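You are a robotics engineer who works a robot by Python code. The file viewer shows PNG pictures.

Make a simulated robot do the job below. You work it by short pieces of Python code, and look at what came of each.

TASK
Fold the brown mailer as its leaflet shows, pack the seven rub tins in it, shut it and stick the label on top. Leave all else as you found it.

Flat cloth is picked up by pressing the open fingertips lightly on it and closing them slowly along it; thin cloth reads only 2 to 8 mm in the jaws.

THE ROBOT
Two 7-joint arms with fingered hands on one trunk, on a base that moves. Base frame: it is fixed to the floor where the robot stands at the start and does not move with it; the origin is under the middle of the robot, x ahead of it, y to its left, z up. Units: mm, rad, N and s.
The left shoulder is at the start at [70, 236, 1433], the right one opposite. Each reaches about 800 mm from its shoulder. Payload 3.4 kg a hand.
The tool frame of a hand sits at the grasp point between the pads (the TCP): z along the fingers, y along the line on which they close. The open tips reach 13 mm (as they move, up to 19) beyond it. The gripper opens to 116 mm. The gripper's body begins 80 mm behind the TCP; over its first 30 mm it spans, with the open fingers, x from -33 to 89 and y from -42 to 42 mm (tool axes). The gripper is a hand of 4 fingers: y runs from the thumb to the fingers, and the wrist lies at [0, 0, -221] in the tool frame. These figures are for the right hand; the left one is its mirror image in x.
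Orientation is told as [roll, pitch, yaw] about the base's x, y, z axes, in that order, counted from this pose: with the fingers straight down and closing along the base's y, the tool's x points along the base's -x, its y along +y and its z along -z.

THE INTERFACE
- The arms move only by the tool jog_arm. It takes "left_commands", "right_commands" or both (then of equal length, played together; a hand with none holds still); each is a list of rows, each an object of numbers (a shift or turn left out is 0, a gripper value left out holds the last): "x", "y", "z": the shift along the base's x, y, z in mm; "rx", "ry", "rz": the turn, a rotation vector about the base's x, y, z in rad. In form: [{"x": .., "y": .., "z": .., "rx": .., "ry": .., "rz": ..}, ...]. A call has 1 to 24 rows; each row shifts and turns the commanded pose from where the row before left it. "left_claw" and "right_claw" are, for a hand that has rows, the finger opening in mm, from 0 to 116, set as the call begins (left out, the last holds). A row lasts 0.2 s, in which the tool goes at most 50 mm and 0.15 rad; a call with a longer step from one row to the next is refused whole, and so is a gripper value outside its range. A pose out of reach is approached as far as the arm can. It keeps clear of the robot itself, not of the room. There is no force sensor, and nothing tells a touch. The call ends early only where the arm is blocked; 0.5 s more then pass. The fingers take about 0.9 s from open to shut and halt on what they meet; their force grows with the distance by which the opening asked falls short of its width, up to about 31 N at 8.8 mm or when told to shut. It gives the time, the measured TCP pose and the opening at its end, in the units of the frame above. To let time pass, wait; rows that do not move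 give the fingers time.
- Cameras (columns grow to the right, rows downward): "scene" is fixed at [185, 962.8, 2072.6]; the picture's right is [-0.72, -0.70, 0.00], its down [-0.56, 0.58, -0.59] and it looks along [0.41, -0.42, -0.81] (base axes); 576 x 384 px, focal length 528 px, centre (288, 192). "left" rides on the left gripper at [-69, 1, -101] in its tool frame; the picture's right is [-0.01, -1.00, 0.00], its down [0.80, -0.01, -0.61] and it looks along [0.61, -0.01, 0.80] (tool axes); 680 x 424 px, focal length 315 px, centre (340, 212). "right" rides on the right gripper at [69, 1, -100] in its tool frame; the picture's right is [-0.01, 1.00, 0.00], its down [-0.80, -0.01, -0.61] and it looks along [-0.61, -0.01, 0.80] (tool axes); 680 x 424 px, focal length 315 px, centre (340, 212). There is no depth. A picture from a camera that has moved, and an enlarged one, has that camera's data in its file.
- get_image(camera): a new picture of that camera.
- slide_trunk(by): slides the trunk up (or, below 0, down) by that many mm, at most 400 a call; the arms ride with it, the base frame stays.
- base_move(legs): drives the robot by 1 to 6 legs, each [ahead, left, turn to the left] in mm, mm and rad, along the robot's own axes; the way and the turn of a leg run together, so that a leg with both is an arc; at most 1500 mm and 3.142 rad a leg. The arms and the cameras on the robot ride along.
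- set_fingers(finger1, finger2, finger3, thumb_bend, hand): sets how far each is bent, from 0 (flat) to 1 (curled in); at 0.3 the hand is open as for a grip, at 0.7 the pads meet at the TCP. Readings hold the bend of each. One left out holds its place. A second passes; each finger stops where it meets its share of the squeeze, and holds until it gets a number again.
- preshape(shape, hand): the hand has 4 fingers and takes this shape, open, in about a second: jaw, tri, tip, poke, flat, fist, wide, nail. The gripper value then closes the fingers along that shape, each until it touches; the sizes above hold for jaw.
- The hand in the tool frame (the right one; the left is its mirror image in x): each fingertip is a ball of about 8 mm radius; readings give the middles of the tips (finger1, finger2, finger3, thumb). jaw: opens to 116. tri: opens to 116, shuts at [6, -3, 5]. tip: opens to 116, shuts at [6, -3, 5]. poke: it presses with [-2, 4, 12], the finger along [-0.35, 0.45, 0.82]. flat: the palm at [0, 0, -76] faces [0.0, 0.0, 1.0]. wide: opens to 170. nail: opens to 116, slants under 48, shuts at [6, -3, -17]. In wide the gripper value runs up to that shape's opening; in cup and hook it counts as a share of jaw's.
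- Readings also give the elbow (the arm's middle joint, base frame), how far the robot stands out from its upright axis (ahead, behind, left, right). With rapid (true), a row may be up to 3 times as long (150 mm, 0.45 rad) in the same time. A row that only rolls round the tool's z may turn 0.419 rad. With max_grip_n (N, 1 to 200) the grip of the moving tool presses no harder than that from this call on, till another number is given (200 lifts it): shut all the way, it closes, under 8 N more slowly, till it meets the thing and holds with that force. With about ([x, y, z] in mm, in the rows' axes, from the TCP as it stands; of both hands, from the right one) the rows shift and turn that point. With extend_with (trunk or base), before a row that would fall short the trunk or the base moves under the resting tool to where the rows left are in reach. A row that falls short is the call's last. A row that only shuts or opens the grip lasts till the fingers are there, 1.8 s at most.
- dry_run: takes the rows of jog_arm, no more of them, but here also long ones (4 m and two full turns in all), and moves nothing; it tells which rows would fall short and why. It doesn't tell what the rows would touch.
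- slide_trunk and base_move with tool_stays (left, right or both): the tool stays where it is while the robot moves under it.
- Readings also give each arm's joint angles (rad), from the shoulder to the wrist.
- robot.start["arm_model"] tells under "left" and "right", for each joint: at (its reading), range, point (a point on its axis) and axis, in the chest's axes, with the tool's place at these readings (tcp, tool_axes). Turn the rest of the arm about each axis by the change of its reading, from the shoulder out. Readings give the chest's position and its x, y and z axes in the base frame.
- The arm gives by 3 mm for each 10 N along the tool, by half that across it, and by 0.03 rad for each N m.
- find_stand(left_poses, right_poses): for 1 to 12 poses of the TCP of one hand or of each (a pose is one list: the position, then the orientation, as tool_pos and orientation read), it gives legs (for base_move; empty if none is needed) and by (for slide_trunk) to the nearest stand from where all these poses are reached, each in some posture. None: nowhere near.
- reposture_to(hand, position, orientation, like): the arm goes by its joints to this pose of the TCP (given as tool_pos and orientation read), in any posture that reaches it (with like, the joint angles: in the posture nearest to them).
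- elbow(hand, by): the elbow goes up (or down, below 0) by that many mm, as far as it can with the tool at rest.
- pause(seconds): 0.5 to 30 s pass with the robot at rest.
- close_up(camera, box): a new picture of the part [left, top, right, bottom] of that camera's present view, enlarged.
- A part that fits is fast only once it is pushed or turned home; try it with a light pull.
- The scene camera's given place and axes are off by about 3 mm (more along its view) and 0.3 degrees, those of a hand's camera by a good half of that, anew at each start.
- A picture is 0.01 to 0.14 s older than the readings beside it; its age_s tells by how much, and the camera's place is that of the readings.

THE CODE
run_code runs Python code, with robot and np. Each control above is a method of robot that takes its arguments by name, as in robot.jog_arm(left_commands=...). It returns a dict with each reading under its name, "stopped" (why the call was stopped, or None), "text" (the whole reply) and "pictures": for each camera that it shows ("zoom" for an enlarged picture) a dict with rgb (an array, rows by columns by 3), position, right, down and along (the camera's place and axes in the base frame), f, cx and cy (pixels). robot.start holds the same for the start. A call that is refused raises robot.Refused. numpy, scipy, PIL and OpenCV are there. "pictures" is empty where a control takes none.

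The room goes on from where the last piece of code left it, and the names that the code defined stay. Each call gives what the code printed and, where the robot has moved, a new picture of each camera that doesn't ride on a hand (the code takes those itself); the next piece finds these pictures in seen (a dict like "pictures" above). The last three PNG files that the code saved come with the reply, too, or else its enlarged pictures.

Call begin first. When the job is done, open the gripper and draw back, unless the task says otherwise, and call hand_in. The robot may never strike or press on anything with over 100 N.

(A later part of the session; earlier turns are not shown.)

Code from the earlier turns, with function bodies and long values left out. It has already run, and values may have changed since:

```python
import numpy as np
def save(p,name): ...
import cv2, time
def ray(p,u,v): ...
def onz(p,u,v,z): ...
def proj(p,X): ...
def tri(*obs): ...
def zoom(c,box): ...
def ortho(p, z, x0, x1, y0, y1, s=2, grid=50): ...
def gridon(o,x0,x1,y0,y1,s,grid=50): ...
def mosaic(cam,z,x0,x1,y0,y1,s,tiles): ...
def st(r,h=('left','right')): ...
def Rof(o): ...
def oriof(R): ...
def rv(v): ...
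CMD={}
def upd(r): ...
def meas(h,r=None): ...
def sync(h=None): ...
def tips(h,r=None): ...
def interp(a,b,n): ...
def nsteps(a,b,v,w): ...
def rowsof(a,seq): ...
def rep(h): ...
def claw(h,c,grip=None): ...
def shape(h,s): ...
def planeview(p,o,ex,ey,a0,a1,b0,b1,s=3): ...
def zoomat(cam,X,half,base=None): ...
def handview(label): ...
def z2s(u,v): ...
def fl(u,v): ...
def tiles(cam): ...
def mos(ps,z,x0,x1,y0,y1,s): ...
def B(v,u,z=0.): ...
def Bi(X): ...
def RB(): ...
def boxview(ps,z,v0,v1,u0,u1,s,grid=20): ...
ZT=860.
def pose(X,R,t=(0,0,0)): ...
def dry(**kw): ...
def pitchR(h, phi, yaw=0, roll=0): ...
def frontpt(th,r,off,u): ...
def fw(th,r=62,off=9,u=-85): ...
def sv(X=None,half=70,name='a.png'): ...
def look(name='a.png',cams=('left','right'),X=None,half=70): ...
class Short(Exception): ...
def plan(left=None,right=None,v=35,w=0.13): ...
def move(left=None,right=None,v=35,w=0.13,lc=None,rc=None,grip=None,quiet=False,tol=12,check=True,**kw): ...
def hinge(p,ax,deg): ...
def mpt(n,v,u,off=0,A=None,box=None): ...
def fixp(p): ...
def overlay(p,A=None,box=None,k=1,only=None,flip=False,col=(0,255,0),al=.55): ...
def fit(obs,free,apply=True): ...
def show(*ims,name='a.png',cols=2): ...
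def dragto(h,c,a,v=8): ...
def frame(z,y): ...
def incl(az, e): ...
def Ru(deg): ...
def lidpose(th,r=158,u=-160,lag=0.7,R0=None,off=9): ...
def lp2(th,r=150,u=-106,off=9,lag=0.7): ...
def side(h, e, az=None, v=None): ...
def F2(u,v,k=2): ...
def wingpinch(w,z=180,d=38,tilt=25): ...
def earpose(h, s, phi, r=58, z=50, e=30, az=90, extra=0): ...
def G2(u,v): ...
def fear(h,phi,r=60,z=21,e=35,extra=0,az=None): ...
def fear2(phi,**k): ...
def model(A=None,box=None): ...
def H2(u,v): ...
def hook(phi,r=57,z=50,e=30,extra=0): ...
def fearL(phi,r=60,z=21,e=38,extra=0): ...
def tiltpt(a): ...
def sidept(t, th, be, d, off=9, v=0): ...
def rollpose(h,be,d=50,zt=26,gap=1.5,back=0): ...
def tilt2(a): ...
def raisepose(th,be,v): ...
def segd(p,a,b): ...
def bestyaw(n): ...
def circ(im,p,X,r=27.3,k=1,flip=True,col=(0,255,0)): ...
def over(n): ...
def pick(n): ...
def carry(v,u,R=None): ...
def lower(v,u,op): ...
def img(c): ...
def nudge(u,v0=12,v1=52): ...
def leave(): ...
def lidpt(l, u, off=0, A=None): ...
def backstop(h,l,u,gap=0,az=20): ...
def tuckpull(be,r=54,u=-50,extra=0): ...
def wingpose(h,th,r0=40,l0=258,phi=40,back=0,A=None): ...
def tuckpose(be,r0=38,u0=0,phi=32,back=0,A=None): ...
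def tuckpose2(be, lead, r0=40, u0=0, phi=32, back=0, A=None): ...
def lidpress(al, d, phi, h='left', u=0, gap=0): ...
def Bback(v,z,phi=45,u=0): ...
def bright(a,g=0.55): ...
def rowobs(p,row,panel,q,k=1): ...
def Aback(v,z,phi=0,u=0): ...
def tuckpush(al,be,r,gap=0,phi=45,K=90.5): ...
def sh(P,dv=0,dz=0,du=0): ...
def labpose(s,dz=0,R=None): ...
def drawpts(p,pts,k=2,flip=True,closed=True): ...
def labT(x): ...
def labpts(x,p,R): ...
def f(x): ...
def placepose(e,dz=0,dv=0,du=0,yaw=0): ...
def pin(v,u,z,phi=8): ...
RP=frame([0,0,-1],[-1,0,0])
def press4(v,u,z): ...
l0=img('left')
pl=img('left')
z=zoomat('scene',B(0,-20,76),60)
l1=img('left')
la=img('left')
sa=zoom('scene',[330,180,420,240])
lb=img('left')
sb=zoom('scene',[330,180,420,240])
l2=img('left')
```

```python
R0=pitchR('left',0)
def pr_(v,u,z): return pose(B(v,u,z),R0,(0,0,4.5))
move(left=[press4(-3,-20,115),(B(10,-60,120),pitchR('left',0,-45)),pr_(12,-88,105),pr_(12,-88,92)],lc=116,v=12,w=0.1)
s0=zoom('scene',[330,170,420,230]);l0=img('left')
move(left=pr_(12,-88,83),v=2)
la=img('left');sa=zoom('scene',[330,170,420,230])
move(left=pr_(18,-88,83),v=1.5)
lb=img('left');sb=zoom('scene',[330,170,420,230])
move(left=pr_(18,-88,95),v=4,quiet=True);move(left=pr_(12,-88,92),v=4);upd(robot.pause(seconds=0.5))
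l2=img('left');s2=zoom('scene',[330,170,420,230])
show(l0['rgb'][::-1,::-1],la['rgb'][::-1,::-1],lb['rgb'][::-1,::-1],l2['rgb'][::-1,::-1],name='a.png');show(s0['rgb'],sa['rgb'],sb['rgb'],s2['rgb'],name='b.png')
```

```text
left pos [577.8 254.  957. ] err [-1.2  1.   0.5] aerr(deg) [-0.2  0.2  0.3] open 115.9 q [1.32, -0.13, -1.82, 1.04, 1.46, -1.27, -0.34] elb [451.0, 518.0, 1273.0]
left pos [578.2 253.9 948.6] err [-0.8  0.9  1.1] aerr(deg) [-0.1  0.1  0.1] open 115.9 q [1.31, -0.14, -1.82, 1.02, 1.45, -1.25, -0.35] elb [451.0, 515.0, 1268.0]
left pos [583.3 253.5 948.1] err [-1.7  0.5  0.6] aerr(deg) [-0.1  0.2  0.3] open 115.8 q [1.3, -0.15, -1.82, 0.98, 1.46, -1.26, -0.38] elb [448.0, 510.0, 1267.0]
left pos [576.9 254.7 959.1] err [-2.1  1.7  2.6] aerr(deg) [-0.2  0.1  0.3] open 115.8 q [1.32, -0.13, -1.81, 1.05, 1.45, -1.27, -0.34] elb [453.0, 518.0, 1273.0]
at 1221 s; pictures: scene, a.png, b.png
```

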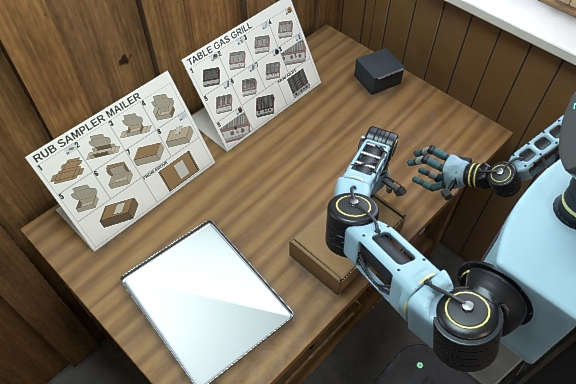

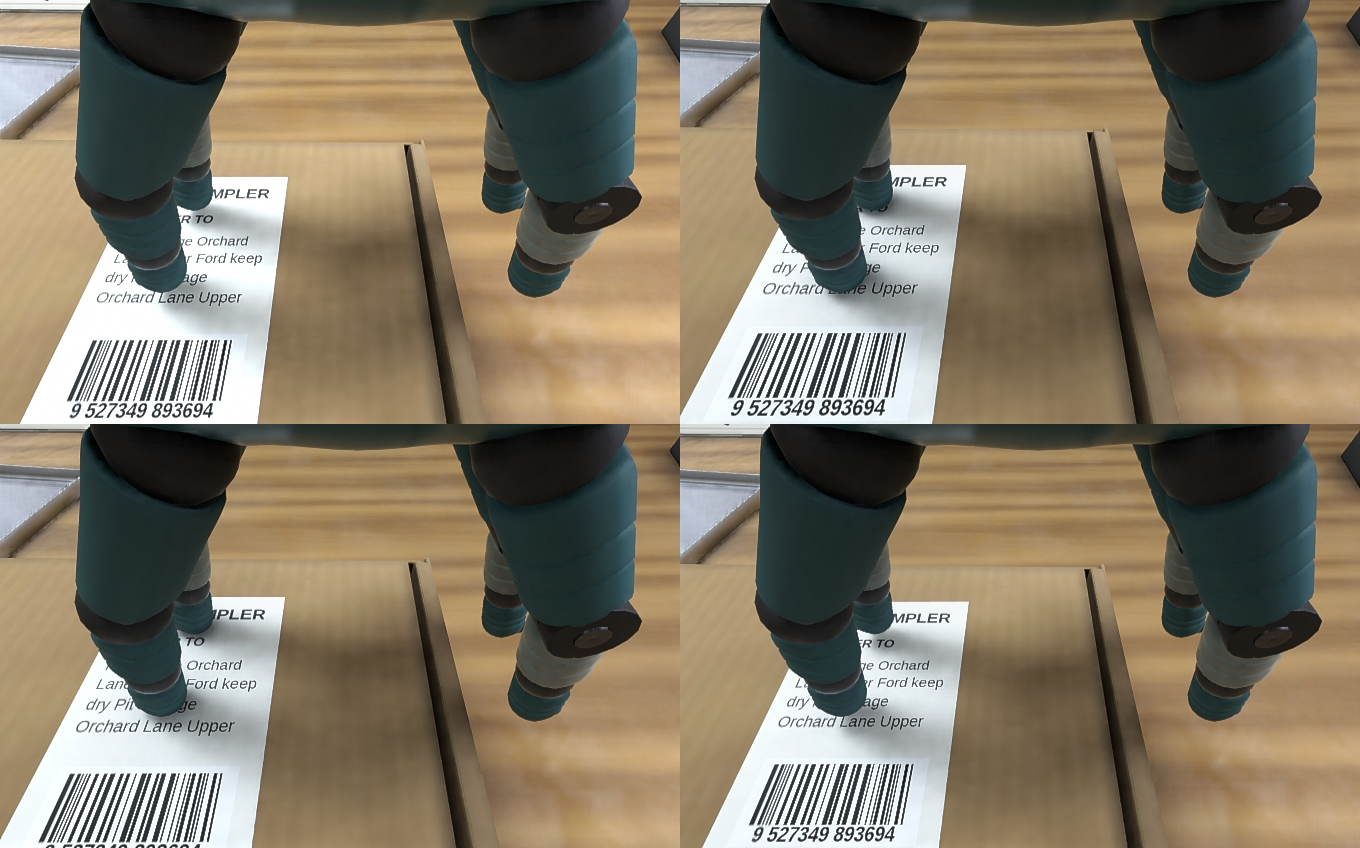

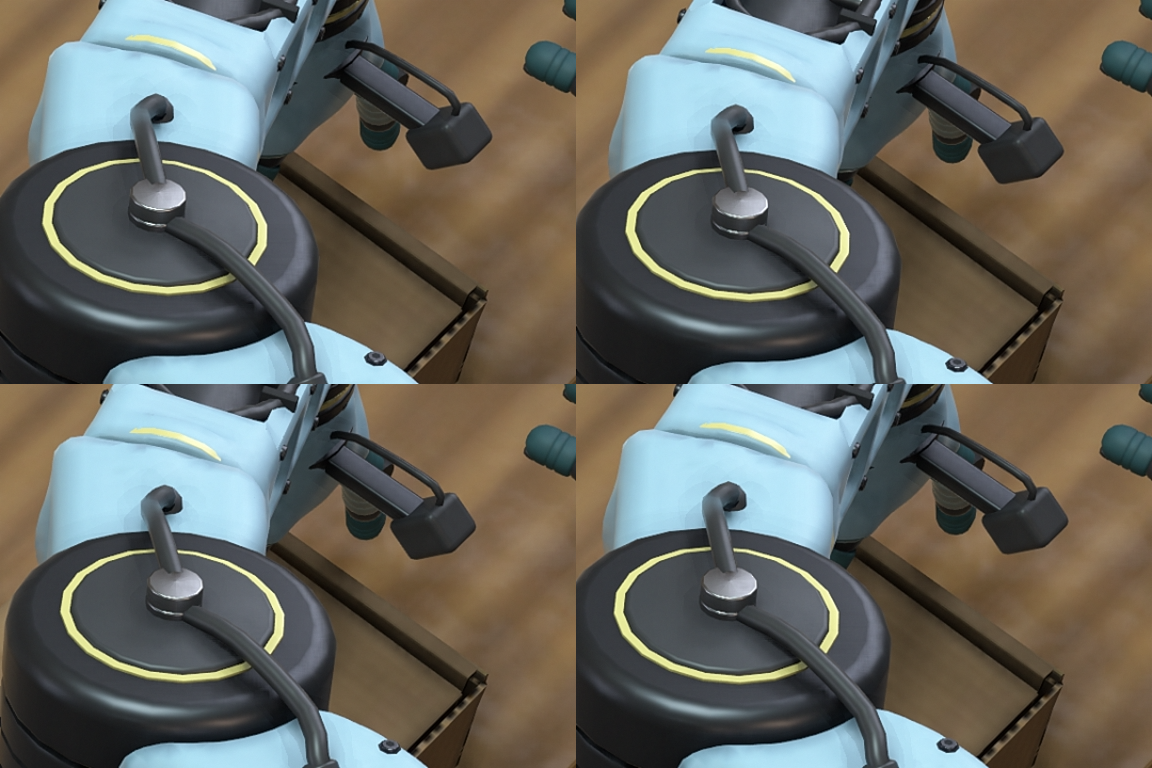

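```python
move(left=pr_(12,-88,79.5),v=2)
la=img('left');sa=zoom('scene',[330,170,420,230])
move(left=pr_(19,-88,79.5),v=1.5)
lb=img('left');sb=zoom('scene',[330,170,420,230])
move(left=pr_(19,-88,95),v=4,quiet=True);move(left=pr_(12,-88,92),v=4);upd(robot.pause(seconds=0.5))
l3=img('left');s3=zoom('scene',[330,170,420,230])
show(l2['rgb'][::-1,::-1],la['rgb'][::-1,::-1],lb['rgb'][::-1,::-1],l3['rgb'][::-1,::-1],name='a.png');show(s2['rgb'],sa['rgb'],sb['rgb'],s3['rgb'],name='b.png')
```

```text
left pos [578.1 253.8 947.4] err [-0.9  0.8  3.4] aerr(deg) [0.2 0.1 0.1] open 115.9 q [1.3, -0.14, -1.82, 1.01, 1.44, -1.26, -0.36] elb [448.0, 515.0, 1266.0]
left pos [583.6 254.1 947.2] err [-2.4  1.1  3.2] aerr(deg) [0.6 0.2 0.3] open 116.2 q [1.29, -0.17, -1.81, 0.96, 1.44, -1.27, -0.38] elb [446.0, 509.0, 1266.0]
left pos [576.6 253.2 958.6] err [-2.4  0.2  2.1] aerr(deg) [-0.1  0.2  0. ] open 116.2 q [1.35, -0.13, -1.83, 1.06, 1.48, -1.26, -0.33] elb [451.0, 519.0, 1273.0]
at 1227 s; pictures: scene, a.png, b.png
```

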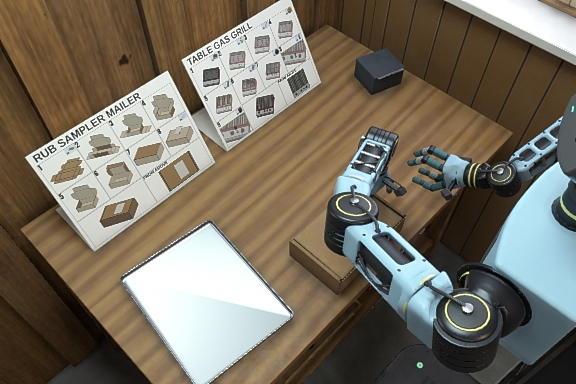

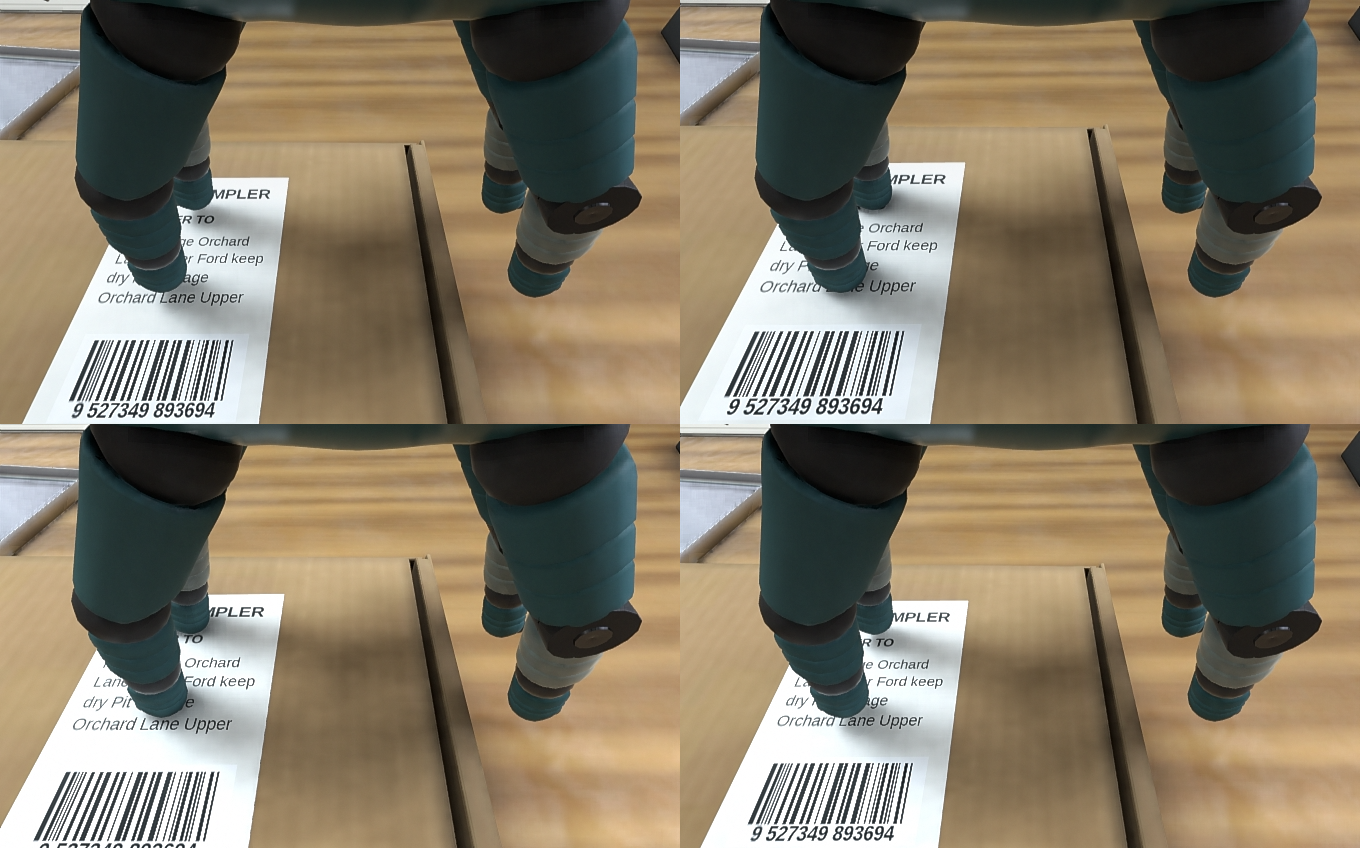

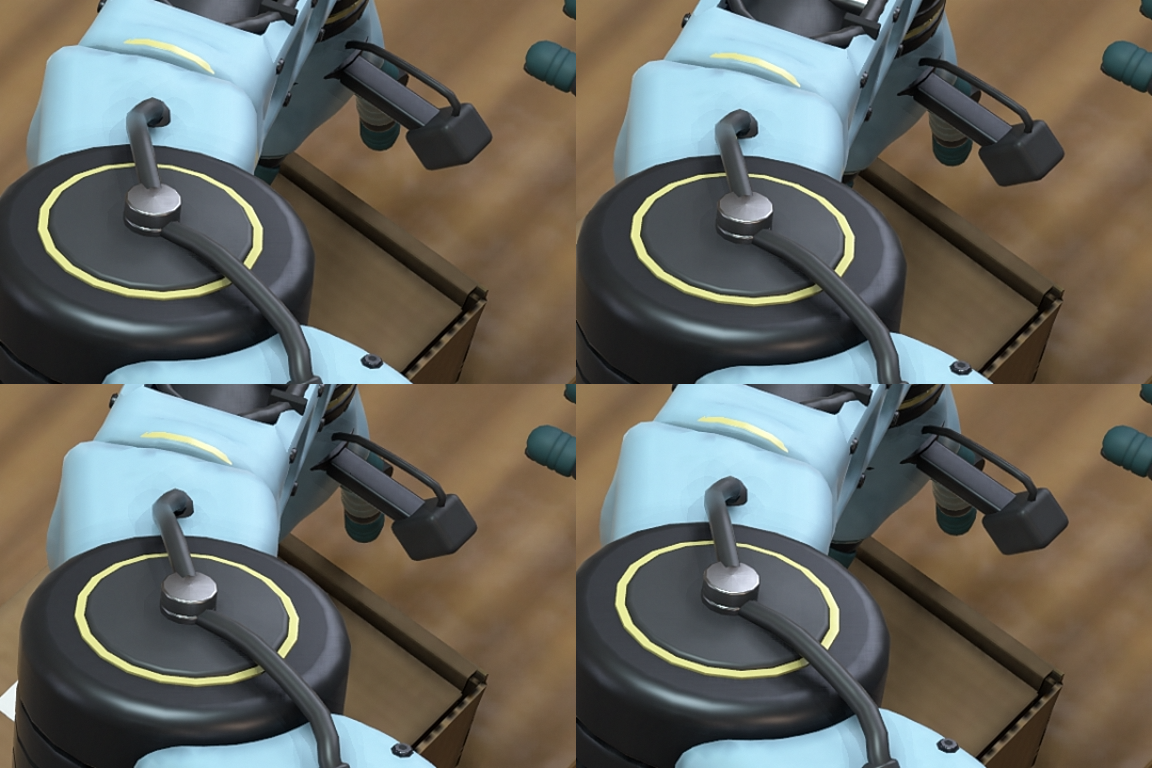

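```python
move(left=[pr_(12,-80,150),(B(-20,60,210),pitchR('left',10))],v=20,w=0.08)
l4=img('left')
move(left=[(B(-10,200,230),pitchR('left',12,-15)),([560,680,1110],pitchR('left',15,-30))],lc=116,v=25,w=0.08)
move(right=([560,60,1050],incl(10,45)),rc=116,v=20,w=0.08)
upd(robot.pause(seconds=25))
S=img('scene');z=zoomat('scene',B(0,0,50),62)
show(cv2.resize(z['rgb'],None,fx=2,fy=2,interpolation=cv2.INTER_CUBIC),name='a.png')
show(robot.start['pictures']['scene']['rgb'],S['rgb'],l4['rgb'][::-1,::-1],ortho(z,ZT+75,460,680,190,490,s=1.9),name='b.png')
```

```text
left pos [ 545.7  401.  1070.3] err [-1.3  0.   0.3] aerr(deg) [ 0.1 -0.3 -0.1] open 116.2 q [1.61, 0.53, -1.81, 1.99, 1.33, -1.35, -0.06] elb [444.0, 692.0, 1354.0]
left pos [ 557.9  680.6 1110.4] err [-2.1  0.6  0.4] aerr(deg) [-0.2  0.1  0.1] open 116.2 q [1.66, 1.51, -1.74, 2.09, 1.52, -1.24, -1.51] elb [241.0, 851.0, 1346.0]
right pos [ 557.4   62.  1049.2] err [-2.6  2.  -0.8] aerr(deg) [-0.1  0.1  0.2] open 115.5 q [0.92, 1.61, -1.5, 2.41, 0.34, -0.7, 1.21] elb [208.0, -165.0, 1334.0]
at 1260 s; pictures: scene, a.png, b.png
```

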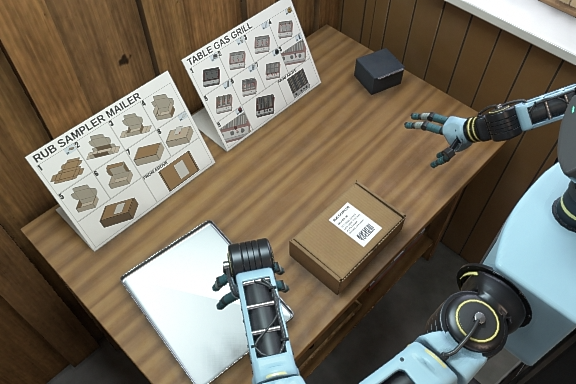

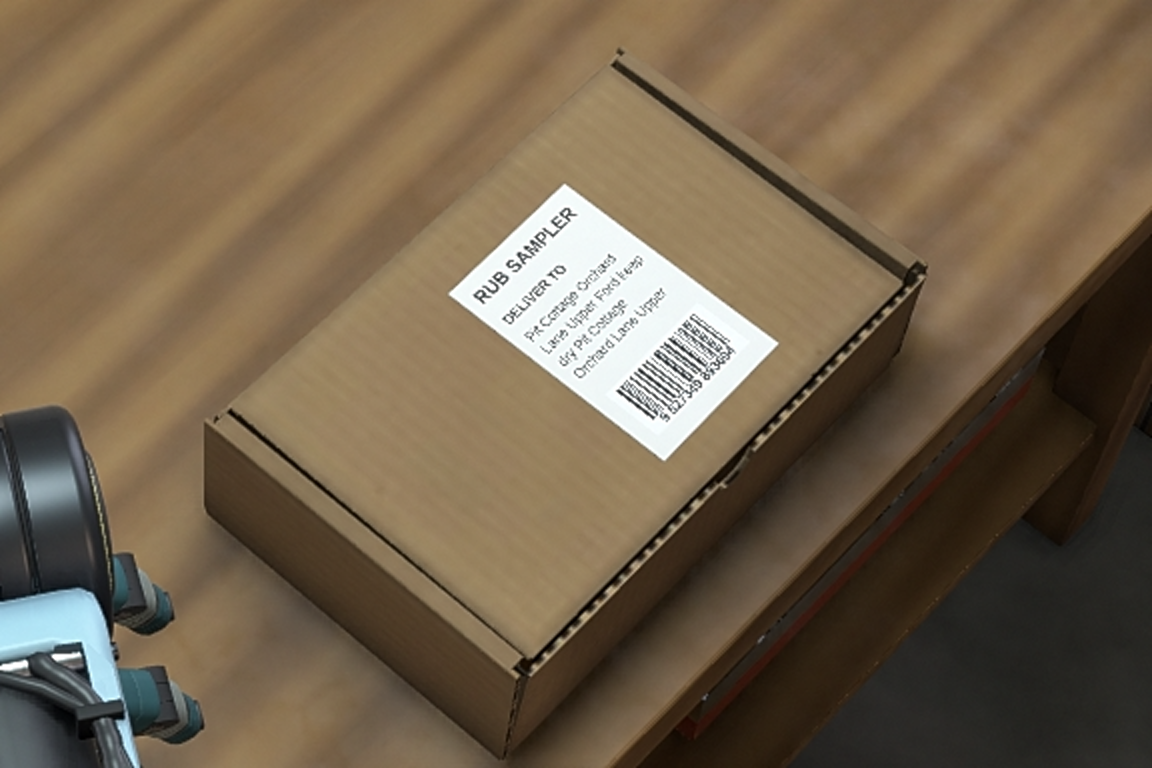

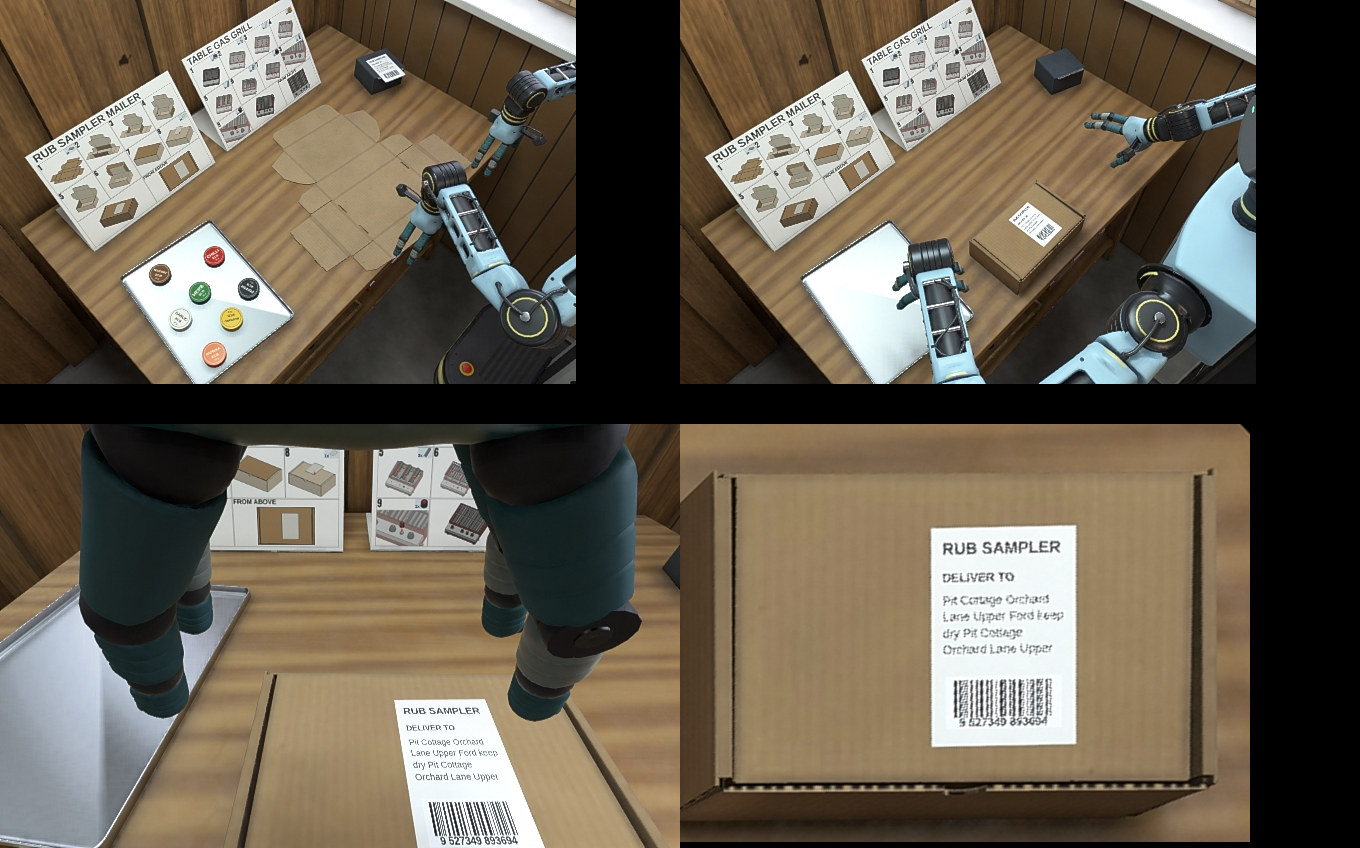

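Request:
hand_in()

```text
Handed in.
```

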